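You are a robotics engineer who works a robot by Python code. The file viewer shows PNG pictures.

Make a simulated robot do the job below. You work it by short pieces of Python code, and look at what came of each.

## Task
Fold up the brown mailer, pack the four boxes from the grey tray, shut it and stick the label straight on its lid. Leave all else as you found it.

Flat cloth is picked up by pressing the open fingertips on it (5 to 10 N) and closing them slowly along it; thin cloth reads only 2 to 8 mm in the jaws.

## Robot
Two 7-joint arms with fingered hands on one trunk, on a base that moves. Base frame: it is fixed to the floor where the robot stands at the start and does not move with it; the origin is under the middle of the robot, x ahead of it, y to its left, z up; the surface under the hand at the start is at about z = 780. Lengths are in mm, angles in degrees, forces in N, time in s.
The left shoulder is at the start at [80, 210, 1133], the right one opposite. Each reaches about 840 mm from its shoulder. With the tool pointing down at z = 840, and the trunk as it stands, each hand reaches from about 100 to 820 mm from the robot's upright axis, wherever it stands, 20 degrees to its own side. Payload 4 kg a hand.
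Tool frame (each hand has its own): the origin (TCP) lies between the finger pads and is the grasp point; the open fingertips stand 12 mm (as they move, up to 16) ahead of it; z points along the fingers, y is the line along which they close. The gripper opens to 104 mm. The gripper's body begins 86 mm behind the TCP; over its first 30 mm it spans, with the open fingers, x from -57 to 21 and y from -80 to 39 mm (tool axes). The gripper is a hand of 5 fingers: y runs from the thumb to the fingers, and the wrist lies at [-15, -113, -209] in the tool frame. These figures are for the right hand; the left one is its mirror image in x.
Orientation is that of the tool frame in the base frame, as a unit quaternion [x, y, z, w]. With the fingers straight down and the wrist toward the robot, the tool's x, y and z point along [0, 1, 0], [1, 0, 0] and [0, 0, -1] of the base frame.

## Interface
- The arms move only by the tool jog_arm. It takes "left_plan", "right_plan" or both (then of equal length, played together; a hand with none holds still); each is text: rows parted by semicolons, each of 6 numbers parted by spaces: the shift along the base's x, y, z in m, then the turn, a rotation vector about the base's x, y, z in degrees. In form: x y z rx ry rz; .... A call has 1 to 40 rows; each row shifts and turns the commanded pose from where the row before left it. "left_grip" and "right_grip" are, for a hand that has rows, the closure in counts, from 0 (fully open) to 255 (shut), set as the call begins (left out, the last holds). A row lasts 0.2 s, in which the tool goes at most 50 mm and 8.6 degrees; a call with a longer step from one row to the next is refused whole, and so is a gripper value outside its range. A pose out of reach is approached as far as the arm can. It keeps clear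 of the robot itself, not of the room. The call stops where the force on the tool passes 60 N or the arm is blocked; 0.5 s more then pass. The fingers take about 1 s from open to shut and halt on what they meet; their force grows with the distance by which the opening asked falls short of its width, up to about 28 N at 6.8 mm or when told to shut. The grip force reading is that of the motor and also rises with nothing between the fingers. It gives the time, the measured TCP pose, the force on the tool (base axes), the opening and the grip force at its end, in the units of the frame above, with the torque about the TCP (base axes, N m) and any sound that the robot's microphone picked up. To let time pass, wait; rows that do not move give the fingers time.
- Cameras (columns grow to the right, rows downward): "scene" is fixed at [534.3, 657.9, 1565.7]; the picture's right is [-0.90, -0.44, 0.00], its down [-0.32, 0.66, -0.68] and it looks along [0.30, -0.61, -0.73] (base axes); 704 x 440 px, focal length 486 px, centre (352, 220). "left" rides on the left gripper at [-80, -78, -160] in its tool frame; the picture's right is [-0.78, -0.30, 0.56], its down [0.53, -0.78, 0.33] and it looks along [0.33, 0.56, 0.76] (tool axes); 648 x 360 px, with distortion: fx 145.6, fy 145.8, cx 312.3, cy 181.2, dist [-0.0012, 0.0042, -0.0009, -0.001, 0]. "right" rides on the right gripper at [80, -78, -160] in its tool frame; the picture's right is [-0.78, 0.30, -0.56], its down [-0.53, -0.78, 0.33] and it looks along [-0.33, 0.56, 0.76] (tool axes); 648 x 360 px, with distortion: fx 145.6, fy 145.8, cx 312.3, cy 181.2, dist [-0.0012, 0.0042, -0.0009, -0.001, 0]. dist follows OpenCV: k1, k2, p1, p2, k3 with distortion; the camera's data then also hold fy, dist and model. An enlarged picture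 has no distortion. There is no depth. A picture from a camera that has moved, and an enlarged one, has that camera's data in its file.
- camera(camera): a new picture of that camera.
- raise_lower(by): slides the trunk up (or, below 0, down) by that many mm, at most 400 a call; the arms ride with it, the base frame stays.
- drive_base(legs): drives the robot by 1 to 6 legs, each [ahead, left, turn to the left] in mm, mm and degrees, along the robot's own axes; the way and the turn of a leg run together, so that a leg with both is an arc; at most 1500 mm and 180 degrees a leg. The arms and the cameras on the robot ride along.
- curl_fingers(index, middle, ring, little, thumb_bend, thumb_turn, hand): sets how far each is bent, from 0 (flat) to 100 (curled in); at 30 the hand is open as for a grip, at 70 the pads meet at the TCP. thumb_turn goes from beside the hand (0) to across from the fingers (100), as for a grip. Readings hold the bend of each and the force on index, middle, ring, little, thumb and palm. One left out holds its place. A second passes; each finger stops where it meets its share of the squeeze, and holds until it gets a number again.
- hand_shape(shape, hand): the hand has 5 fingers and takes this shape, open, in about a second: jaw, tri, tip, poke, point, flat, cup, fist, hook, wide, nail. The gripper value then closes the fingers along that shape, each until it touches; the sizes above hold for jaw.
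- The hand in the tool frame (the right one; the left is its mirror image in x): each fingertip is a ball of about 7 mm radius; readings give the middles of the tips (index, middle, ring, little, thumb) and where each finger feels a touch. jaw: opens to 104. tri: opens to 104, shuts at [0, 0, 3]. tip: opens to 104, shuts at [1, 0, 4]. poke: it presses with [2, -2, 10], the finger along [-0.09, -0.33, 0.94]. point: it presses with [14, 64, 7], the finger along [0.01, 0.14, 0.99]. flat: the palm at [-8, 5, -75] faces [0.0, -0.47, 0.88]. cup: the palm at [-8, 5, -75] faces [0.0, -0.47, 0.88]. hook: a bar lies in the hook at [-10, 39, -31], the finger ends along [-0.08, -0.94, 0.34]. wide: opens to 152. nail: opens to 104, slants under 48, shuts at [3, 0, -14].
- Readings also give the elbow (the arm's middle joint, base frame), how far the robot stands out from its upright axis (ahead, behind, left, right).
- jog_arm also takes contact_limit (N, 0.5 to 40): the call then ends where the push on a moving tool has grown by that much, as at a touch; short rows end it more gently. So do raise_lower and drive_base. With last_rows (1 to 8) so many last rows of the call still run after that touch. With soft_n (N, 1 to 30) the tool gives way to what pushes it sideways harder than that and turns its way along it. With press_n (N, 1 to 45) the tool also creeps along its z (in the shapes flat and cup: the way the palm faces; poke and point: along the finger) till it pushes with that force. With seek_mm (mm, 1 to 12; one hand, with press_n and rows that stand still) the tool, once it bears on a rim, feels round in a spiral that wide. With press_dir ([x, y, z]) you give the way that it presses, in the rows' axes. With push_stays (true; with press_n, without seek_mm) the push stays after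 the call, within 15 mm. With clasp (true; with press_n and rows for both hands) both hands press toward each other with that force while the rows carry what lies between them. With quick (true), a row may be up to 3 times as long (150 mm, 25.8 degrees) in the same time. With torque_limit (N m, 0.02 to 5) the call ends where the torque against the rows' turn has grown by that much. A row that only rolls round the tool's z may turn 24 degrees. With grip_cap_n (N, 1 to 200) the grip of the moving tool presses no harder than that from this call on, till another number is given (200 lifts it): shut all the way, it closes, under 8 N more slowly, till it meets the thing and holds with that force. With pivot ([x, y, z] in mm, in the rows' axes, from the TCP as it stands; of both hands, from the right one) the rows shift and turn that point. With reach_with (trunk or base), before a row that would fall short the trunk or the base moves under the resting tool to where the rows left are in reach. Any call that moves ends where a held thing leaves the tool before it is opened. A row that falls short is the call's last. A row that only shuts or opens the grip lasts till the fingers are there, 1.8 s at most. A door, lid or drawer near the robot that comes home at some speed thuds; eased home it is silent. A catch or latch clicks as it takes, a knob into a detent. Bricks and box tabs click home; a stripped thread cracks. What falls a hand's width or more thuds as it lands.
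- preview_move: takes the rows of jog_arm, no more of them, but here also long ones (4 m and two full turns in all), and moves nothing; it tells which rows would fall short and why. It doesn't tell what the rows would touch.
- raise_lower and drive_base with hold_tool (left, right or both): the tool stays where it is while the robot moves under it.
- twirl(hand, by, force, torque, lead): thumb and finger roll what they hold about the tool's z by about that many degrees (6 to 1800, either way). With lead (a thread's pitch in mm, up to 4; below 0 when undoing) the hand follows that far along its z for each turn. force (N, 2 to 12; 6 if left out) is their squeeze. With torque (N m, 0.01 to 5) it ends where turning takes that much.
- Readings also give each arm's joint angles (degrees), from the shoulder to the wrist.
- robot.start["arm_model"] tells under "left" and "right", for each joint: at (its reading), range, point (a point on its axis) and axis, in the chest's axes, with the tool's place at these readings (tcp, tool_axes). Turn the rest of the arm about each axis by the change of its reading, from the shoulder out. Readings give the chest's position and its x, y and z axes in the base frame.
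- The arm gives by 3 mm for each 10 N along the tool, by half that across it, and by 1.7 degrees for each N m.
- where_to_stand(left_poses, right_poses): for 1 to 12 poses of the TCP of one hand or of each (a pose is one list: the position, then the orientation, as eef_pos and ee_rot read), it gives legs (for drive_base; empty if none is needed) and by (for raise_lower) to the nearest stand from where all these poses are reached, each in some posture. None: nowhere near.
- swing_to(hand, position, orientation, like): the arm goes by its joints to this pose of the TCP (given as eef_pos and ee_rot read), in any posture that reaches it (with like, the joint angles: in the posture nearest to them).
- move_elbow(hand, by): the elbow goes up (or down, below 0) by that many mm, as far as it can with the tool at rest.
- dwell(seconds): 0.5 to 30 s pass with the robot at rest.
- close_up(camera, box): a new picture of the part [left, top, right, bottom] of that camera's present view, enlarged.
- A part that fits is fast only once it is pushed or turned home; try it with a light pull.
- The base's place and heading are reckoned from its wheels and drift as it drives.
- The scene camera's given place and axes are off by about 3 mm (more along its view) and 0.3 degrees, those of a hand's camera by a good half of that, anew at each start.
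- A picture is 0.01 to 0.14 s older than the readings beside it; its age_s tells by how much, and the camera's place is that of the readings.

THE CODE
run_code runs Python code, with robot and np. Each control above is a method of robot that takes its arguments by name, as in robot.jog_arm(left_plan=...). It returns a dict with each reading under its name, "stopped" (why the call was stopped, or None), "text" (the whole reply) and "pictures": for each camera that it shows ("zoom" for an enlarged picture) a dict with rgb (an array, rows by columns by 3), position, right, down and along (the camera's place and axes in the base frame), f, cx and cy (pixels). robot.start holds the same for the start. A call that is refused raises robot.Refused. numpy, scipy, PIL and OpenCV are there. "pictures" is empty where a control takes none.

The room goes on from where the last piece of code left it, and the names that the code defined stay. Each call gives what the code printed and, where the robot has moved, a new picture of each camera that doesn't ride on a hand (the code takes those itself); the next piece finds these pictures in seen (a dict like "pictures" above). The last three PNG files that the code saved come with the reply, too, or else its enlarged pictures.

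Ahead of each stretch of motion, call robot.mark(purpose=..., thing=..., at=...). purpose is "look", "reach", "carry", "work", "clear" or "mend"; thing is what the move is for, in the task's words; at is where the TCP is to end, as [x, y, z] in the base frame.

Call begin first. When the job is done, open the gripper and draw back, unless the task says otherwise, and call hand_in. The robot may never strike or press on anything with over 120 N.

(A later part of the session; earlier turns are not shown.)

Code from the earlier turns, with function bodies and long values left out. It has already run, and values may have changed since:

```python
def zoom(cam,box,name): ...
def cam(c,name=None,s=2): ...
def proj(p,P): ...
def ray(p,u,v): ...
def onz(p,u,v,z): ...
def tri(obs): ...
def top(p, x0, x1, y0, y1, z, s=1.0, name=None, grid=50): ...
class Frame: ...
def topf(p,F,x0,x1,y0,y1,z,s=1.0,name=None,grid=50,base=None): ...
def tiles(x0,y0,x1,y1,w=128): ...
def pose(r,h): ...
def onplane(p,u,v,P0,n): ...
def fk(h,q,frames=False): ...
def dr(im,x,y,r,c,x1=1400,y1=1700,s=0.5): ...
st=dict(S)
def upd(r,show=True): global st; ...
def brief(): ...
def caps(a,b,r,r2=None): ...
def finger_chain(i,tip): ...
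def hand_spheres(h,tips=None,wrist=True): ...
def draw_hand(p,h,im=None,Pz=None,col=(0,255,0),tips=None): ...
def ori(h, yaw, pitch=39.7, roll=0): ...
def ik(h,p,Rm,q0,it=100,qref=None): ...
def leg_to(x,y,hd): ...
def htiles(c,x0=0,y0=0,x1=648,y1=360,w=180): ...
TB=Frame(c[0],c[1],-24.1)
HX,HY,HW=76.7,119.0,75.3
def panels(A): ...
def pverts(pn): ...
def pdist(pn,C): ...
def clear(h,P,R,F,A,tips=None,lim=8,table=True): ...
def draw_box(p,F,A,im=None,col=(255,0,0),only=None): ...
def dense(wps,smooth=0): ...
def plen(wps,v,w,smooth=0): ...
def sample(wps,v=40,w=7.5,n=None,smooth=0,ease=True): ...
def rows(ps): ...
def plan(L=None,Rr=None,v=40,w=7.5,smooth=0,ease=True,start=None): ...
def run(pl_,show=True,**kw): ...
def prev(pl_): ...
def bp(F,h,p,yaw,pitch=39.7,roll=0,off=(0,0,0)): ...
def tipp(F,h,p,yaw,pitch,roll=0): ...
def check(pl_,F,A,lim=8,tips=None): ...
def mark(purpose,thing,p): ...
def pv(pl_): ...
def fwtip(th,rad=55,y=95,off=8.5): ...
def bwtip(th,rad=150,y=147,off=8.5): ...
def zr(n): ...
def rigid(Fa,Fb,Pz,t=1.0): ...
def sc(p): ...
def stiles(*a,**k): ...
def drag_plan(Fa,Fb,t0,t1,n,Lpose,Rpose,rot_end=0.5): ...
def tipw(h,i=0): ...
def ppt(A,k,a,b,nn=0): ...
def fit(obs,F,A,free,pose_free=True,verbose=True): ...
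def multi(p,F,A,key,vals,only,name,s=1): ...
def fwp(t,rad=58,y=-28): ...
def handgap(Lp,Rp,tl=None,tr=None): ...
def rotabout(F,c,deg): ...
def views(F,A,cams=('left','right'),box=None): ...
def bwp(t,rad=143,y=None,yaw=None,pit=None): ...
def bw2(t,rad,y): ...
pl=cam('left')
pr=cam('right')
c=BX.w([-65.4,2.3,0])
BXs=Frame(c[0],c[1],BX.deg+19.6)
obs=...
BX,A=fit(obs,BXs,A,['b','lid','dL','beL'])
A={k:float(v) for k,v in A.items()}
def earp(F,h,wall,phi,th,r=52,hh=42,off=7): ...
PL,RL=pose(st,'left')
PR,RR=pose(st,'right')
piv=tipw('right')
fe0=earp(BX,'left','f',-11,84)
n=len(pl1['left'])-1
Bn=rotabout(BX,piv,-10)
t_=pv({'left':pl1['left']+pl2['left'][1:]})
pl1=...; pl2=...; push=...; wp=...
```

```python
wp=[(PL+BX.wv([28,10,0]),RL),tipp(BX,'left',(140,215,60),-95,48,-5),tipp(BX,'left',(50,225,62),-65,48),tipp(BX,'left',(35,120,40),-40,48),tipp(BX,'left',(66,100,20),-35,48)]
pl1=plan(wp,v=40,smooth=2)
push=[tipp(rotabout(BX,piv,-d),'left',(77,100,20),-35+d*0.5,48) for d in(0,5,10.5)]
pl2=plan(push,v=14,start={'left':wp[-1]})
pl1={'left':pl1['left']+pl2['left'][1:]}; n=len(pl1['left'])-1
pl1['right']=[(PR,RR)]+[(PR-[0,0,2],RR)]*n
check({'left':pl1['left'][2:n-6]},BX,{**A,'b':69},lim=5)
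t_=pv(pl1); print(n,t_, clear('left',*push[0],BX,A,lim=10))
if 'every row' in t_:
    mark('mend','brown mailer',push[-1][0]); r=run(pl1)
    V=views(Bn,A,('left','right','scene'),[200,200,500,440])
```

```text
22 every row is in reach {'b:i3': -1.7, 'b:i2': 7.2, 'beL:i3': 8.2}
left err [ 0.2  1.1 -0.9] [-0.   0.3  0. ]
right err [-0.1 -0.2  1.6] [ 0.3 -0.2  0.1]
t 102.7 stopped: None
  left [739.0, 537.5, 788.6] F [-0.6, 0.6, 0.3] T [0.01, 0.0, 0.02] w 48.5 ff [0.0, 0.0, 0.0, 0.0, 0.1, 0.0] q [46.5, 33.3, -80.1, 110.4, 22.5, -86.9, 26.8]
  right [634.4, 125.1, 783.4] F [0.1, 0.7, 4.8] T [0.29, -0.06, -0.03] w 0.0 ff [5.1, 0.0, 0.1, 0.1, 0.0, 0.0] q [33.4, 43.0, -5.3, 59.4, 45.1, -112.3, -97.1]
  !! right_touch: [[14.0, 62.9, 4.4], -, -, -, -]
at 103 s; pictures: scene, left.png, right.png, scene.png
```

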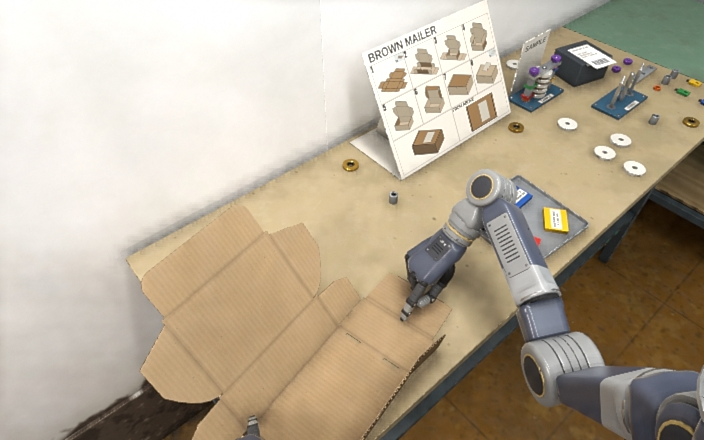

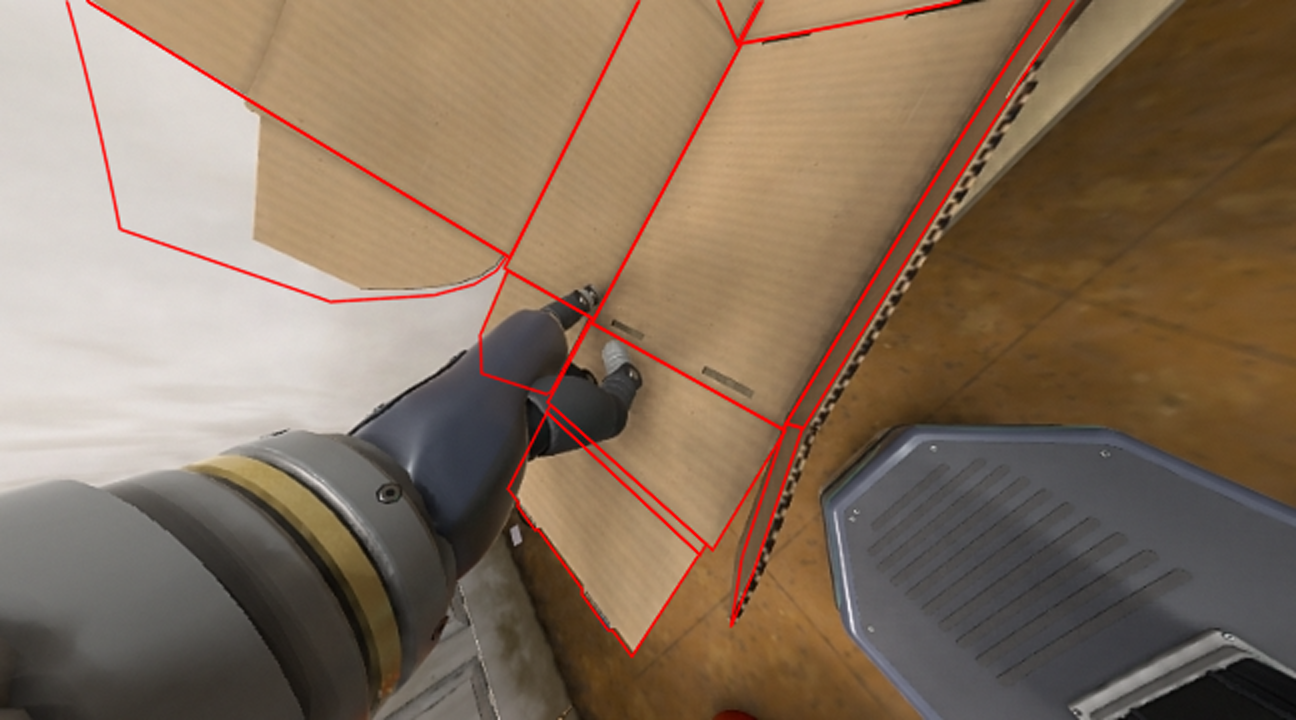

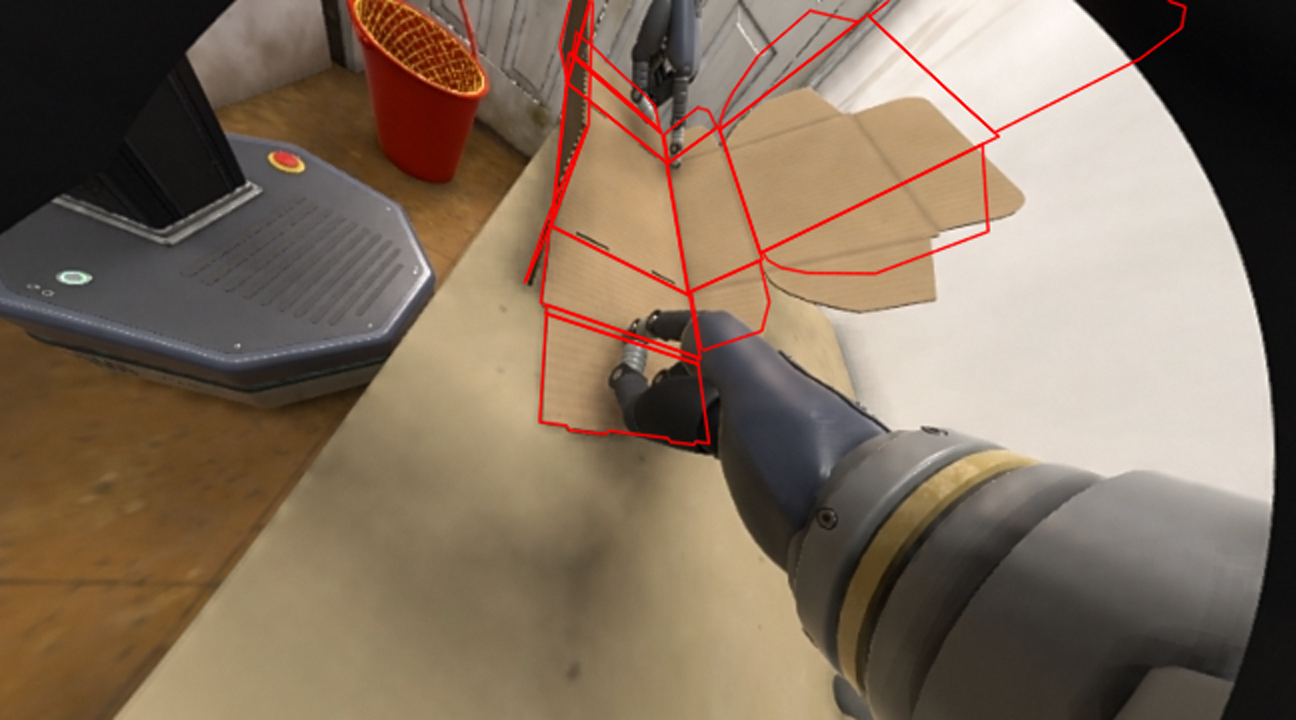

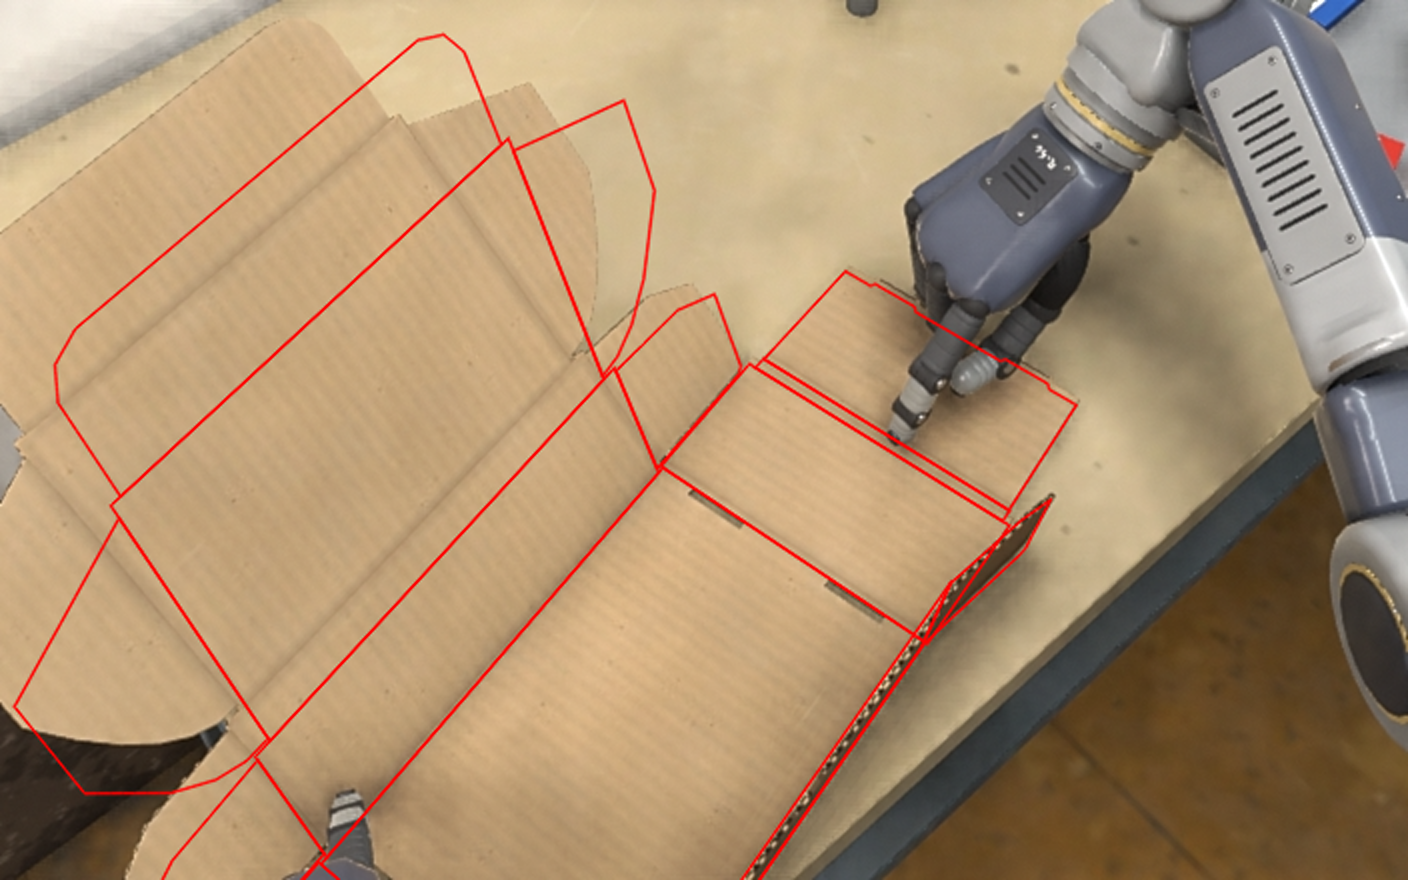

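```python
BX=Bn
def peek(c): return robot.camera(camera=c)['pictures'][c]
pr=peek('right'); pl=peek('left')
obs=[(pr,938/2,237/2,'lid',150,-107.5),(pr,852/2,113/2,'lid',150,107.5),(pr,935/2,300/2,'dR',65.5,120),(pl,247/2,103/2,'lid',150,107.5),(pl,254/2,239/2,'dL',65.5,120),(pl,628/2,330/2,'base',40.5,112.2),(pl,728/2,382/2,'base',-40.5,112.2),(pr,664/2,277/2,'base',40.5,-112.2),(pr,592/2,241/2,'base',-40.5,-112.2)]
BX,A=fit(obs,BX,{**A,'b':50},['b','dL'])
r=upd(robot.dwell(seconds=2)); print(BX.l(tipw('left')).round(1),st['left_fingertips'][0])
V=views(BX,A,('left','right'))
```

```text
shift [ 0.5 -1.  -0.2] {'b': np.float64(49.2), 'dL': np.float64(10.3)} res mm [ 2.8 -1.5 -1.4 -0.7  1.9  0.5  2.3  2.2  0.4 -0.9  0.   0.8 -1.   0.7
 -1.2  1.   0.1  0.5]
t 104.7 stopped: None
  left [738.8, 537.5, 788.6] F [-0.5, -0.7, 0.3] T [0.03, -0.05, -0.02] w 50.8 ff [0.0, 0.0, 0.1, 0.0, 0.0, 0.0] q [46.4, 33.3, -80.1, 110.4, 22.4, -87.0, 26.9]
  right [634.4, 125.1, 783.3] F [0.7, -0.7, 5.1] T [0.32, -0.1, -0.03] w 96.0 ff [5.2, 0.0, 0.0, 0.0, 0.0, 0.0] q [33.4, 42.9, -5.3, 59.5, 45.1, -112.2, -97.1]
  !! right_touch: [[13.8, 63.9, 5.2], -, -, -, -]
[ 79. 103.  19.] [-11.6, 95.9, -25.0]
at 105 s; pictures: scene, left.png, right.png
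```

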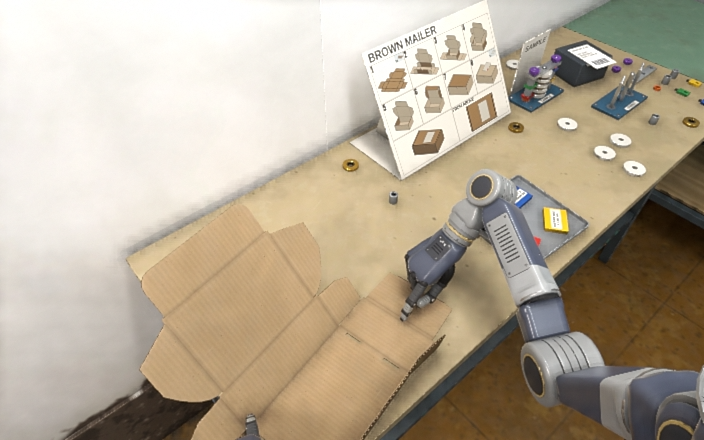

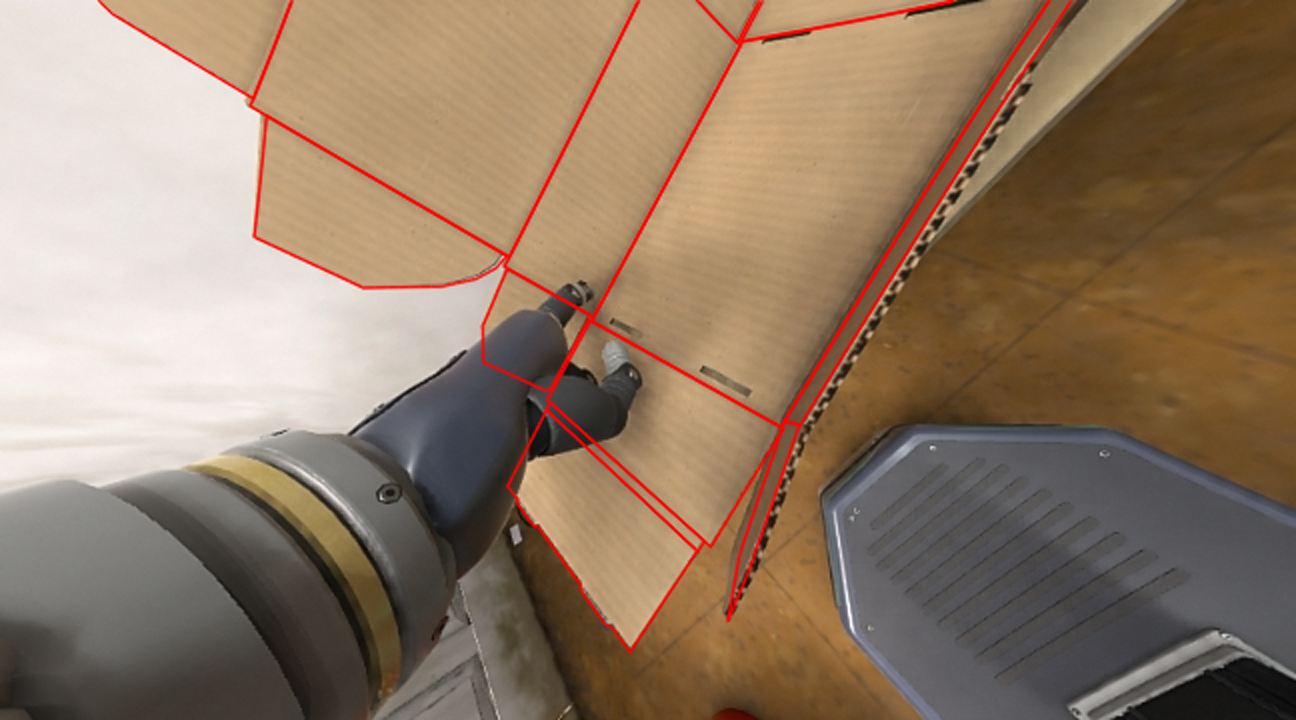

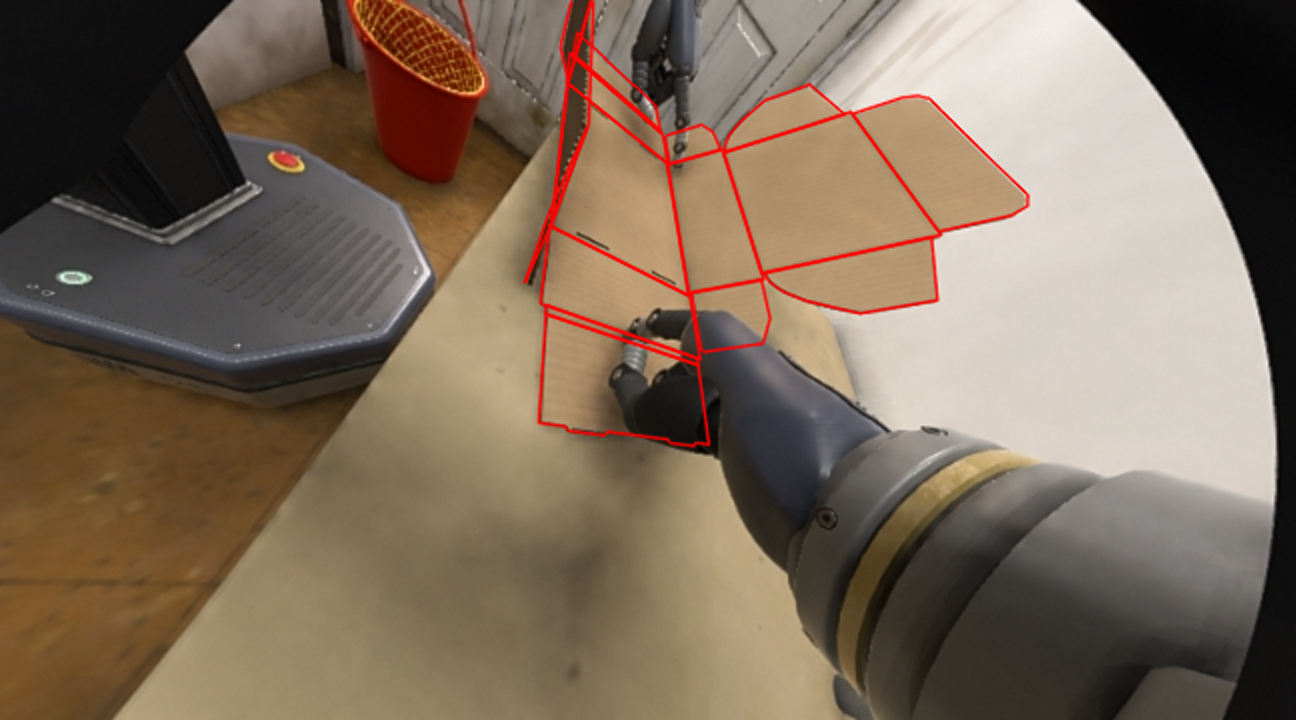

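```python
A={k:float(v) for k,v in A.items()}
JAW50=[[6,33,7],[-11,33,8],[-28,34,4],[-43,33,-13],[0,-33,5]]
def edge(th,r=294): a=np.radians(th); return np.array([HX+r*np.cos(a),0,1+r*np.sin(a)])
PL,RL=pose(st,'left');PR,RR=pose(st,'right')
Lw=tipp(BX,'left',(60,235,55),-80,45)
plA=plan([tipp(BX,'left',(45,130,40),-42,48),Lw],[(PR+[0,0,40],RR),bp(BX,'right',(0,-150,110),40,39.7)],v=35,smooth=1)
e=edge(50)
print(e)
for pit in(39.7,32):
    wpB=[bp(BX,'right',(80,-60,230),10,pit),bp(BX,'right',e+[-15,0,35],0,pit),bp(BX,'right',e+[-13,0,-18],0,pit)]
    plB=plan(None,wpB,v=40,smooth=1,start={'right':plA['right'][-1]})
    wpC=[bp(BX,'right',edge(t)+[-24,0,np.interp(t,[50,88],[-18,-33])],0,pit) for t in(52,60,70,80,87)]
    plC=plan(None,wpC,v=28,start={'right':wpB[-1]})
    print(pit,pv({'right':plA['right']+plB['right'][1:]+plC['right'][1:]}),len(plA['right'])+len(plB['right'])+len(plC['right']))
check(plA,BX,A,lim=6); print(pv(plA))
check(plB,BX,A,lim=6,tips=JAW50)
for t,w_ in zip((52,60,70,80,87),wpC): print(t,clear('right',*w_,BX,{**A,'b':t,'lid':0},tips=JAW50,lim=10))
```

```text
[265.67955725   0.         226.21706628]
39.7 every row is in reach 30
32 every row is in reach 30
left 0 {'b:i3': 2.1}
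right 0 {'sR:i3': 0.4, 'rimR:i3': -1.5, 'inR:i3': -1.2, 'table:i3': 0.5}
every row is in reach
right 11 {'tuck:t3': 5.8}
52 {'tuck:m2': 8.9, 'tuck:l3': -1.0, 'tuck:i3': -0.1, 'tuck:i2': -3.1, 'tuck:r3': 8.0, 'tuck:l2': 6.8, 'tuck:r2': 7.0}
60 {'tuck:m2': 9.2, 'tuck:i1': 7.9, 'tuck:i3': 1.5, 'tuck:l3': -0.7, 'tuck:i2': -3.5, 'tuck:r3': 9.2, 'tuck:l2': 4.2, 'tuck:r2': 7.2}
70 {'tuck:m2': 9.8, 'tuck:i1': 4.0, 'tuck:i3': 2.1, 'tuck:l3': -0.2, 'tuck:i2': -3.7, 'tuck:l2': 1.6, 'tuck:r2': 7.2}
80 {'tuck:m3': 7.4, 'tuck:i1': 0.1, 'tuck:i3': 1.1, 'tuck:l3': 0.2, 'tuck:i2': -4.8, 'tuck:r1': 10.0, 'tuck:r3': 7.2, 'tuck:l2': 0.0, 'tuck:r2': 7.3}
87 {'tuck:m2': 9.4, 'tuck:m3': 3.7, 'tuck:i1': -2.5, 'tuck:i3': -0.5, 'tuck:l3': -0.2, 'tuck:l1': 9.9, 'tuck:i2': -5.3, 'tuck:r1': 8.7, 'tuck:r3': 3.9, 'tuck:l2': -0.2, 'tuck:r2': 7.5}
at 105 s; pictures: scene
```

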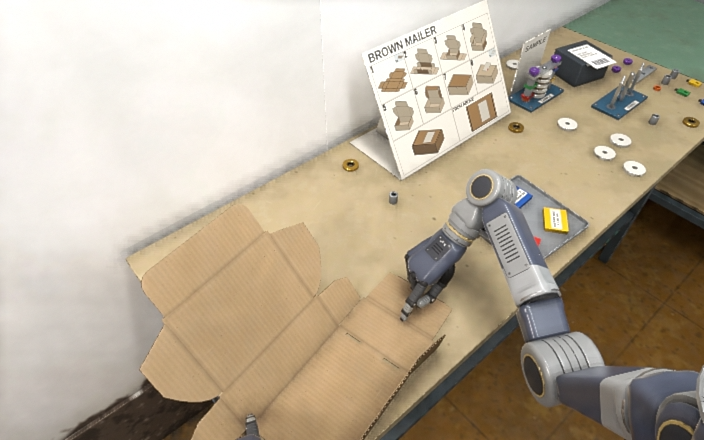

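```python
mark('reach','brown mailer: lid',BX.w(e)); r=run(plA,False)
r=upd(robot.hand_shape(shape='jaw',hand='right'),False)
e=edge(50)+[0,15,0]
wpB=[bp(BX,'right',(80,-50,235),10),bp(BX,'right',e+[-12,0,40],0),bp(BX,'right',e+[-12,0,-14],0)]
plB=plan(None,wpB,v=40,smooth=1); r=run(plB,right_grip=125)
print(st['right_fingertips'])
V=views(BX,A,('left','right','scene'),[130,150,460,440])
```

```text
right err [-1.2  1.9 -1.6] [ 0.1 -0.1  0.2]
t 111.9 stopped: None
  left [827.8, 694.8, 817.1] F [-0.1, -0.6, -0.7] T [-0.03, -0.02, 0.01] w 50.8 ff [0.0, 0.0, 0.0, 0.0, 0.0, 0.1] q [69.4, 52.2, -72.0, 91.8, 77.6, -86.9, -54.5]
  right [956.9, 343.8, 990.6] F [-0.1, 0.1, -0.9] T [0.04, 0.0, 0.02] w 53.1 ff [0.1, 0.0, 0.0, 0.0, 0.1, 0.0] q [-12.0, 77.5, -19.5, 41.2, 12.7, -80.1, 12.9]
[[6.0, 34.8, 4.5], [-9.7, 34.1, 3.5], [-27.1, 33.8, -0.3], [-42.9, 35.6, -12.0], [0.6, -33.6, 3.0]]
at 112 s; pictures: scene, left.png, right.png, scene.png
```

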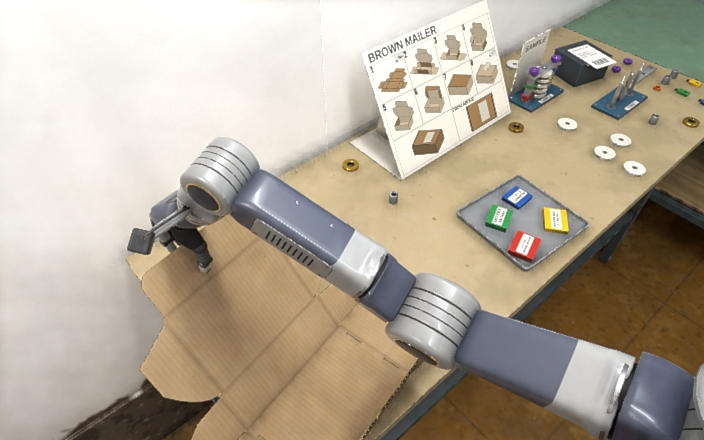

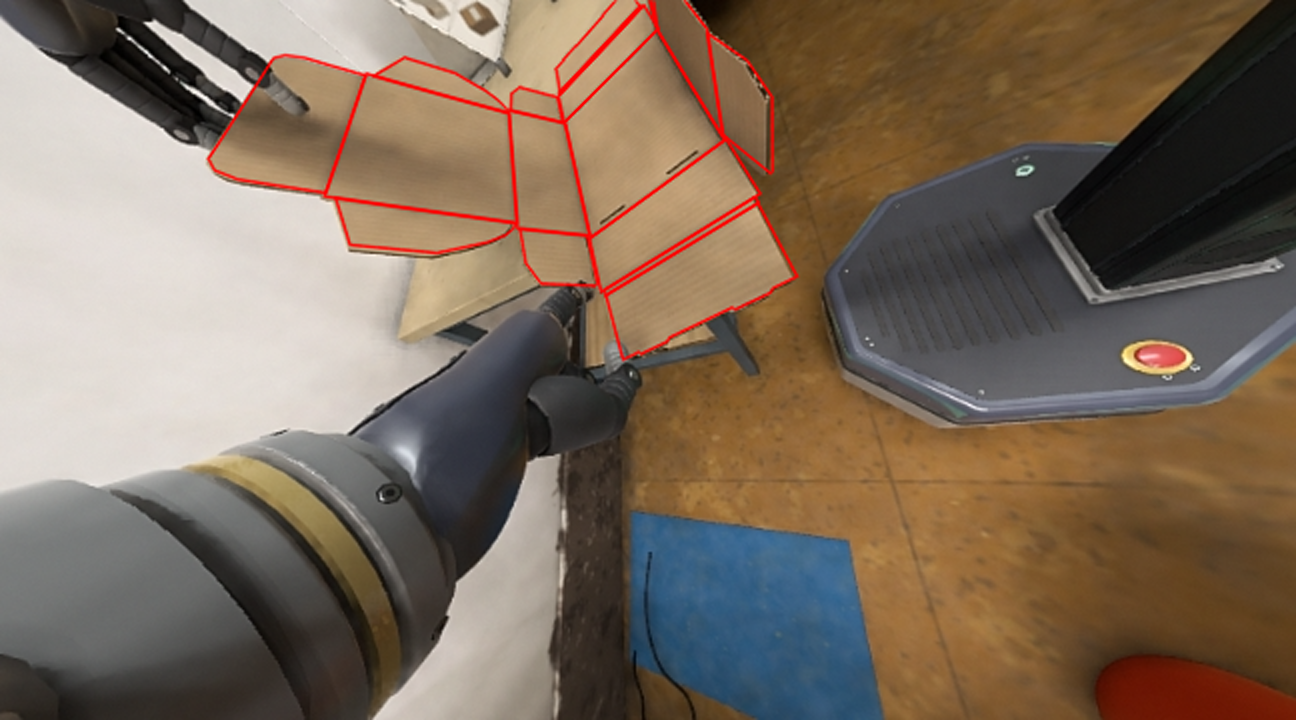

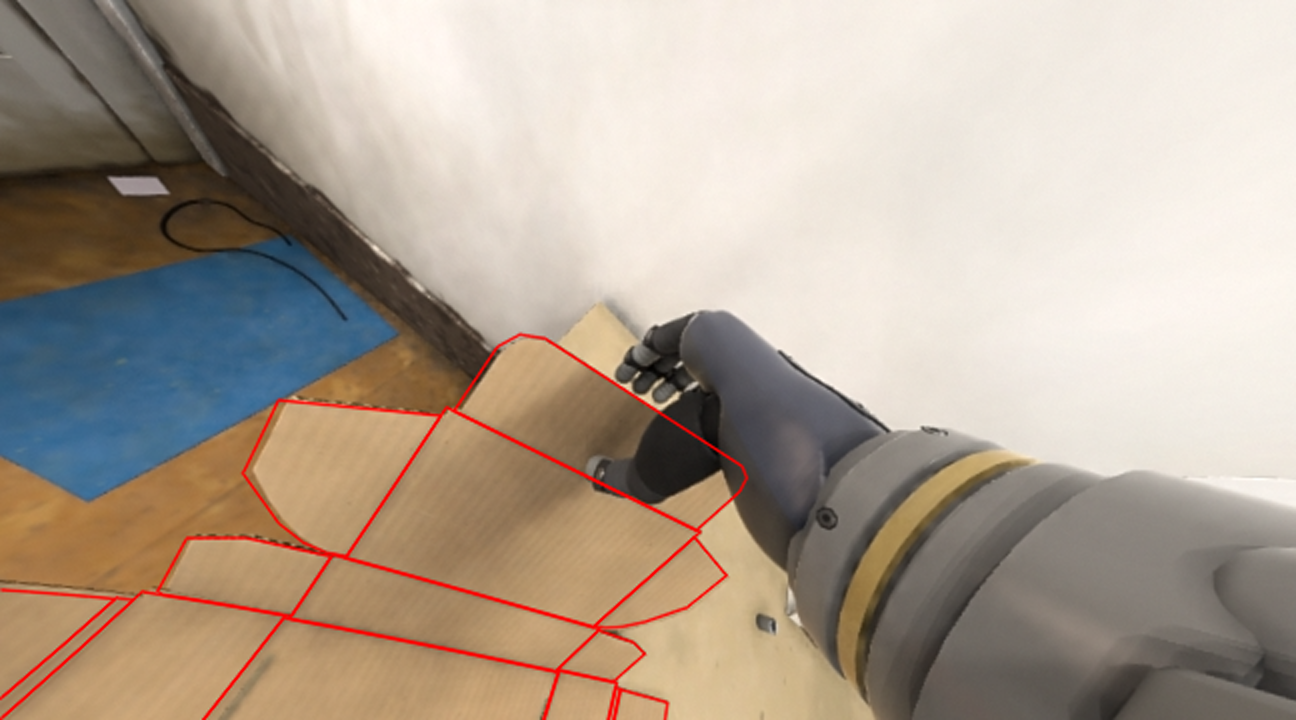

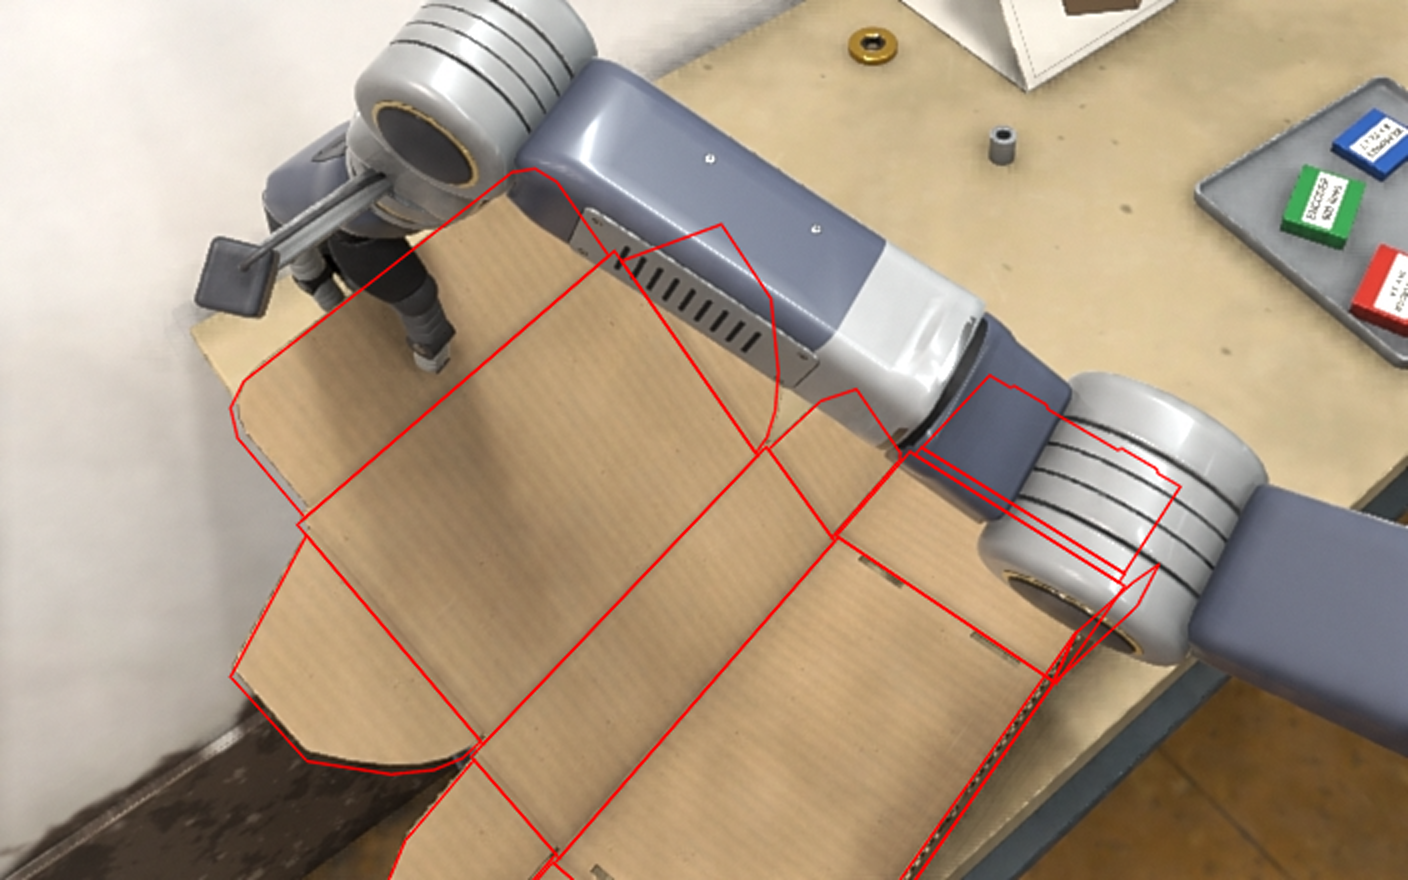

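```python
wpC=[bp(BX,'right',edge(t)+[-24,15,np.interp(t,[50,80],[-18,-30])],0) for t in(52,60,70,80)]
plC=plan(None,wpC,v=22); print(pv(plC))
mark('work','brown mailer: lid',wpC[-1][0]); r=run(plC)
r=upd(robot.jog_arm(right_plan=zr(1),right_grip=255)); print(st['right_fingertips'],BX.l(pose(st,'right')[0]))
A.update(b=82)
V=views(BX,A,('left','right','scene'),[130,150,460,440])
```

```text
every row is in reach
right err [ 0.1 -0.2  0.8] [-0.3  0.2 -0.4]
t 115.0 stopped: None
  left [827.8, 694.7, 817.1] F [0.3, -1.0, 0.1] T [0.01, 0.02, 0.02] w 50.8 ff [0.0, 0.1, 0.0, 0.0, 0.0, 0.1] q [69.3, 52.3, -71.9, 91.8, 77.7, -87.0, -54.4]
  right [811.4, 372.1, 1041.3] F [-0.9, -0.2, 0.0] T [0.03, -0.02, -0.02] w 53.1 ff [0.0, 0.0, 0.1, 0.1, 0.0, 0.0] q [-7.0, 66.4, -20.6, 85.2, 13.3, -111.7, 19.5]
t 117.3 stopped: None
  left [827.8, 694.8, 817.1] F [-0.3, -0.3, 0.1] T [-0.03, 0.0, 0.02] w 50.8 ff [0.0, 0.1, 0.0, 0.1, 0.0, 0.0] q [69.3, 52.3, -71.9, 91.8, 77.7, -86.9, -54.4]
  right [811.2, 372.2, 1041.5] F [-0.2, -0.6, -0.2] T [-0.04, 0.04, 0.09] w 0.1 ff [10.7, 2.3, 2.2, 1.4, 17.0, 0.0] q [-7.0, 66.5, -20.7, 85.1, 13.4, -111.8, 19.4]
  !! right_touch: [[6.7, -1.9, 4.2], [-10.9, -2.8, 3.2], [-27.8, -2.6, -0.4], [-42.8, -1.7, -12.1], [-0.4, -5.4, 4.3]]
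[[5.9, 2.8, 3.8], [-10.8, 2.8, 2.9], [-27.4, 2.9, 1.5], [-42.6, 3.3, -10.5], [-1.0, -10.0, 2.9]] [103.65846105  14.92755346 261.5       ]
at 117 s; pictures: scene, left.png, right.png, scene.png
```

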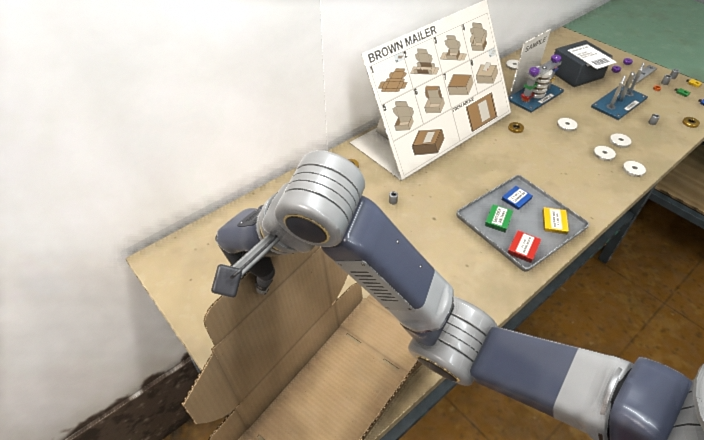

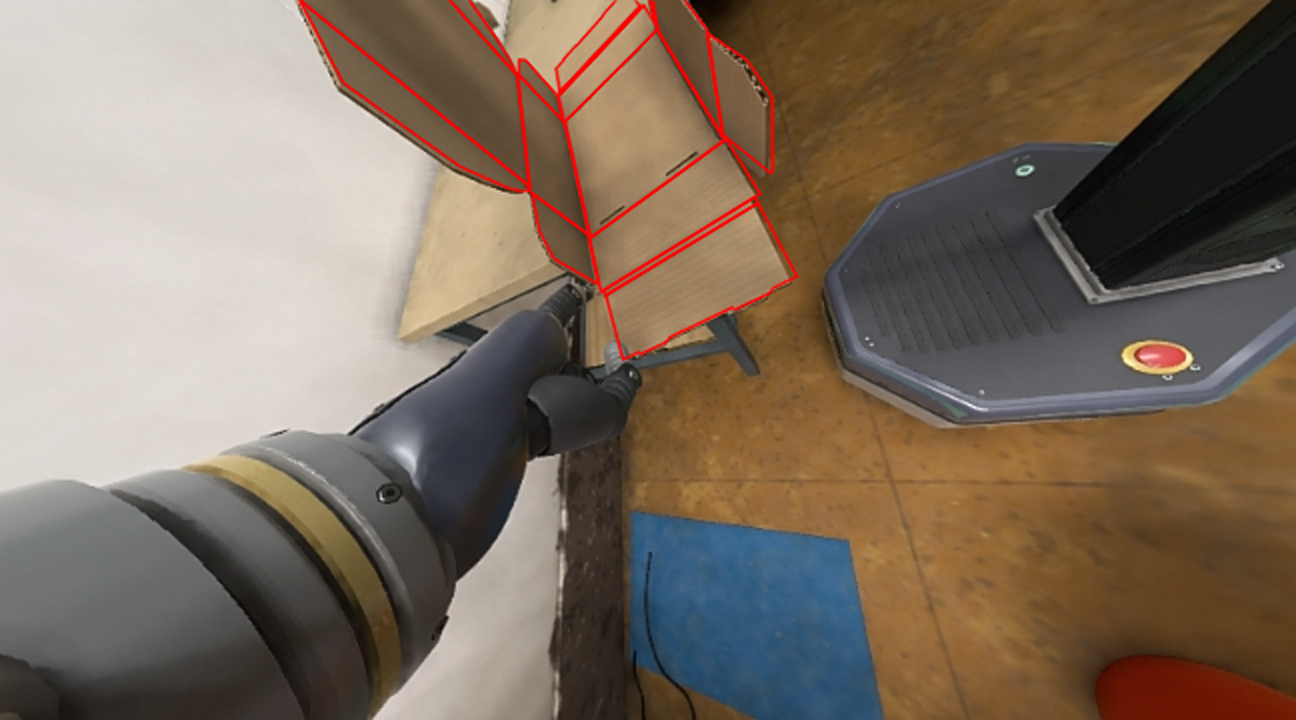

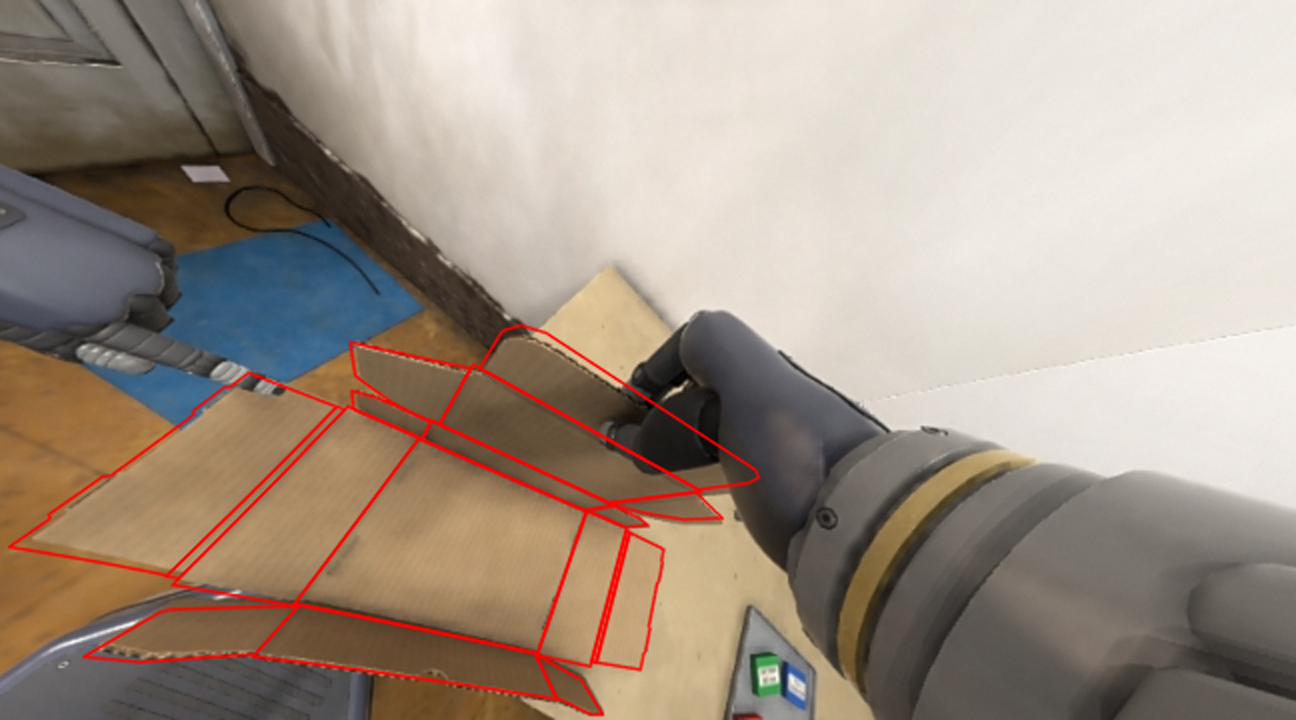

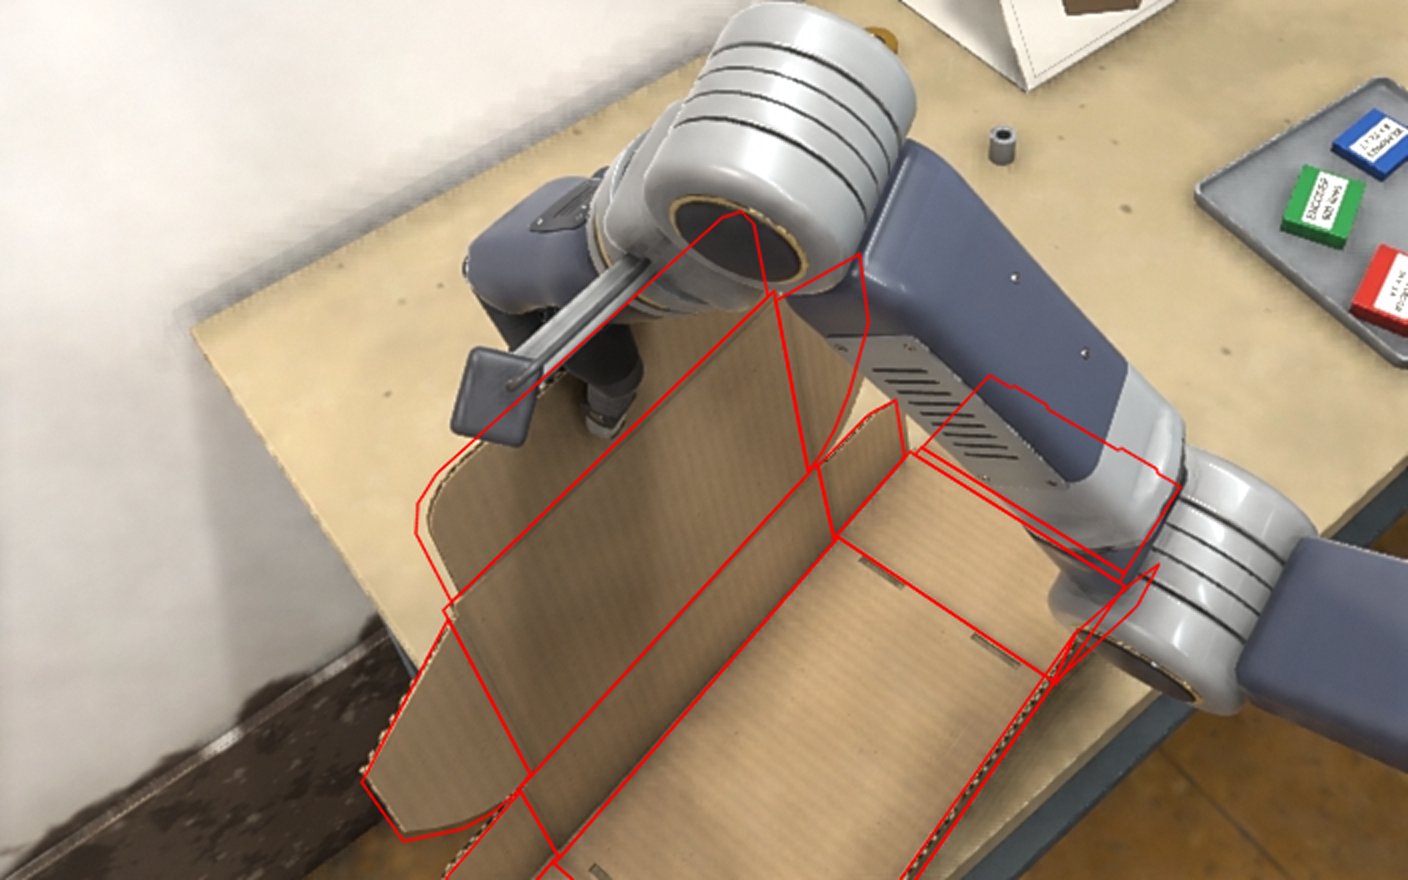

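```python
A.update(b=82,lid=2,tuck=6)
def bep(phi,h='left',th=82):
    s=1 if h=='left' else -1
    return tipp(BX,h,earp(BX,h,'b',phi,th,50,42),s*np.interp(phi,[0,90,150],[-92,-75,-58]),np.interp(phi,[0,150],[42,48]))
phis=[-12,5,25,45,65,85,105,125,140,152]
for p_ in phis: print(p_,clear('left',*bep(p_),BX,{**A,'beL':max(p_,0)},lim=8))
wp=[tipp(BX,'left',(100,215,46),-90,42)]+[bep(p_) for p_ in phis]
pl1=plan(wp,v=20); n=len(pl1['left'])-1; PR,RR=pose(st,'right')
t_=pv(pl1); print(n,t_, handgap(bep(152),(PR,RR)))
r=upd(robot.jog_arm(right_plan=zr(3),press_n=6,press_dir=[0,0,-1]))
print(BX.l(pose(st,'right')[0]))
V=views(BX,A,('left',))
```

```text
-12 {'beL:i3': 7.9, 'beL:i2': 6.4}
5 {'beL:i3': -1.7, 'beL:i2': -2.6}
25 {'beL:i3': 0.2, 'beL:i2': 0.2}
45 {'beL:i3': 0.1, 'beL:i2': 2.3}
65 {'beL:i3': -0.0, 'beL:i2': 4.1}
85 {'beL:i3': -0.3, 'beL:i2': 5.4}
105 {'beL:i3': -0.5, 'beL:i2': 6.1}
125 {'beL:i3': -0.8, 'beL:i2': 6.2}
140 {'beL:i3': -1.1, 'beL:i2': 5.9}
152 {'beL:i3': -1.2, 'beL:i2': 5.5, 'dL:l1': 5.5, 'dL:palm': 5.8}
16 every row is in reach (147, np.str_('wrist'), np.str_('cam'))
t 118.0 stopped: None
  left [827.5, 694.7, 817.4] F [0.3, -0.1, 0.0] T [-0.02, 0.04, -0.02] w 50.8 ff [0.0, 0.0, 0.0, 0.1, 0.0, 0.1] q [69.3, 52.3, -71.9, 91.8, 77.7, -86.9, -54.4]
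  right [812.2, 372.5, 1039.8] F [0.3, -3.2, 6.8] T [-0.02, 0.01, 0.02] w 0.1 ff [17.4, 7.0, 2.6, 0.2, 26.7, 0.0] q [-6.8, 65.8, -20.7, 85.4, 13.1, -111.1, 19.5]
  !! right_touch: [[6.2, 0.9, 4.1], [-9.8, -1.4, 2.7], [-26.1, -3.4, 0.7], -, [0.2, -2.7, 2.3]]
[104.5769666   15.42388757 259.8       ]
at 118 s; pictures: scene, left.png
```

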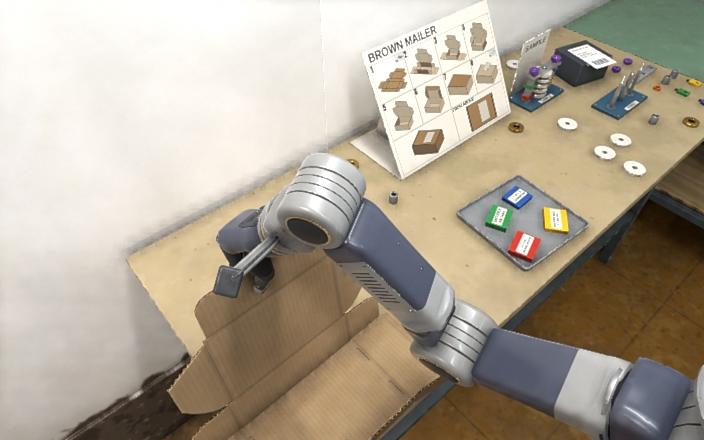

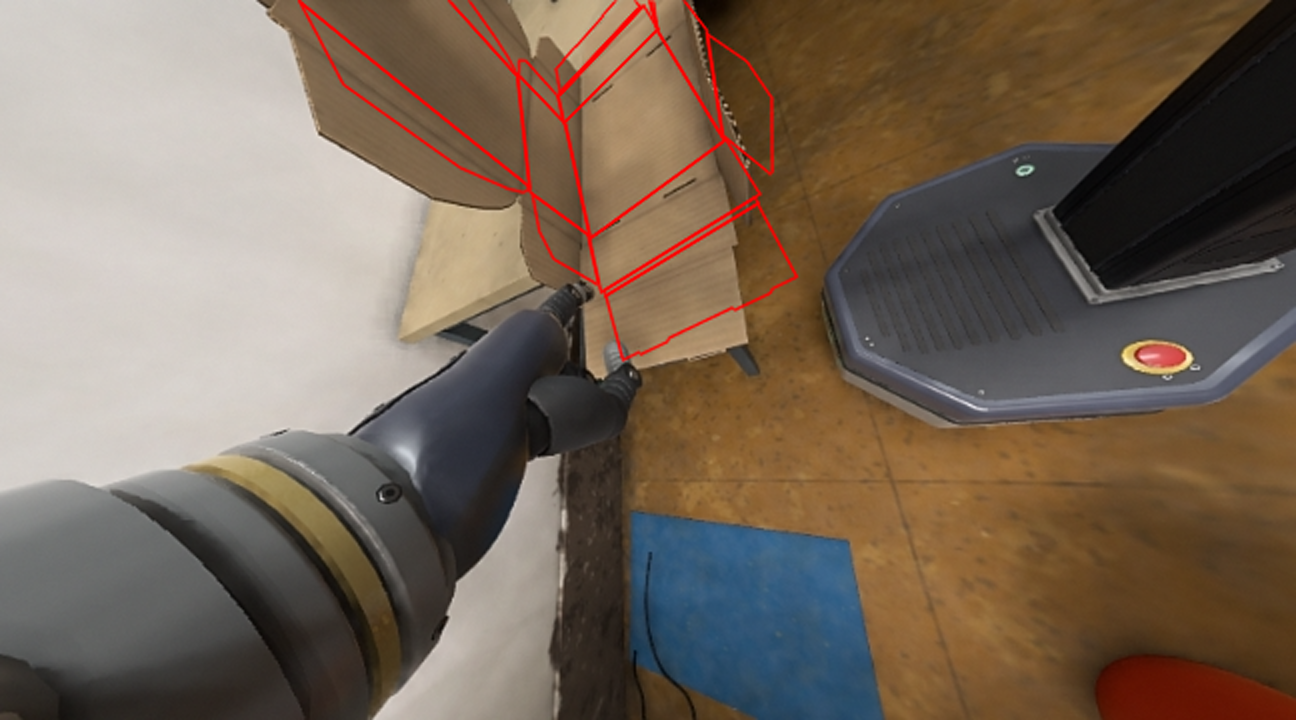

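```python
r=upd(robot.dwell(seconds=0.5)); print(st['right_fingertips'],r['right_mean force'])
T1=stiles(200,250,470,440)
topf(T1,BX,-150,150,-320,200,2,2,'t2.png');
pl=cam('left');pr=cam('right')
```

```text
t 118.5 stopped: None
  left [827.5, 694.5, 817.2] F [-0.4, 0.0, 0.0] T [0.01, -0.01, -0.01] w 50.8 ff [0.0, 0.0, 0.0, 0.0, 0.0, 0.0] q [69.3, 52.3, -71.9, 91.7, 77.7, -86.9, -54.4]
  right [812.2, 372.5, 1039.8] F [0.5, -2.7, 5.3] T [0.03, 0.0, 0.03] w 0.1 ff [17.5, 6.9, 2.5, 0.2, 26.8, 0.1] q [-6.9, 65.9, -20.7, 85.4, 13.1, -111.1, 19.5]
  !! right_touch: [[5.8, 1.1, 4.0], [-9.5, -0.5, 3.3], [-25.6, -4.0, 0.0], -, [-0.4, -3.9, 2.7]]
[[5.4, 4.9, 4.4], [-10.1, 3.4, 3.2], [-27.0, 1.2, 0.0], [-42.4, 0.7, -12.2], [1.3, -7.5, 2.5]] [0.32, -2.17, 6.47]
at 119 s; pictures: scene, t2.png, left.png, right.png
```

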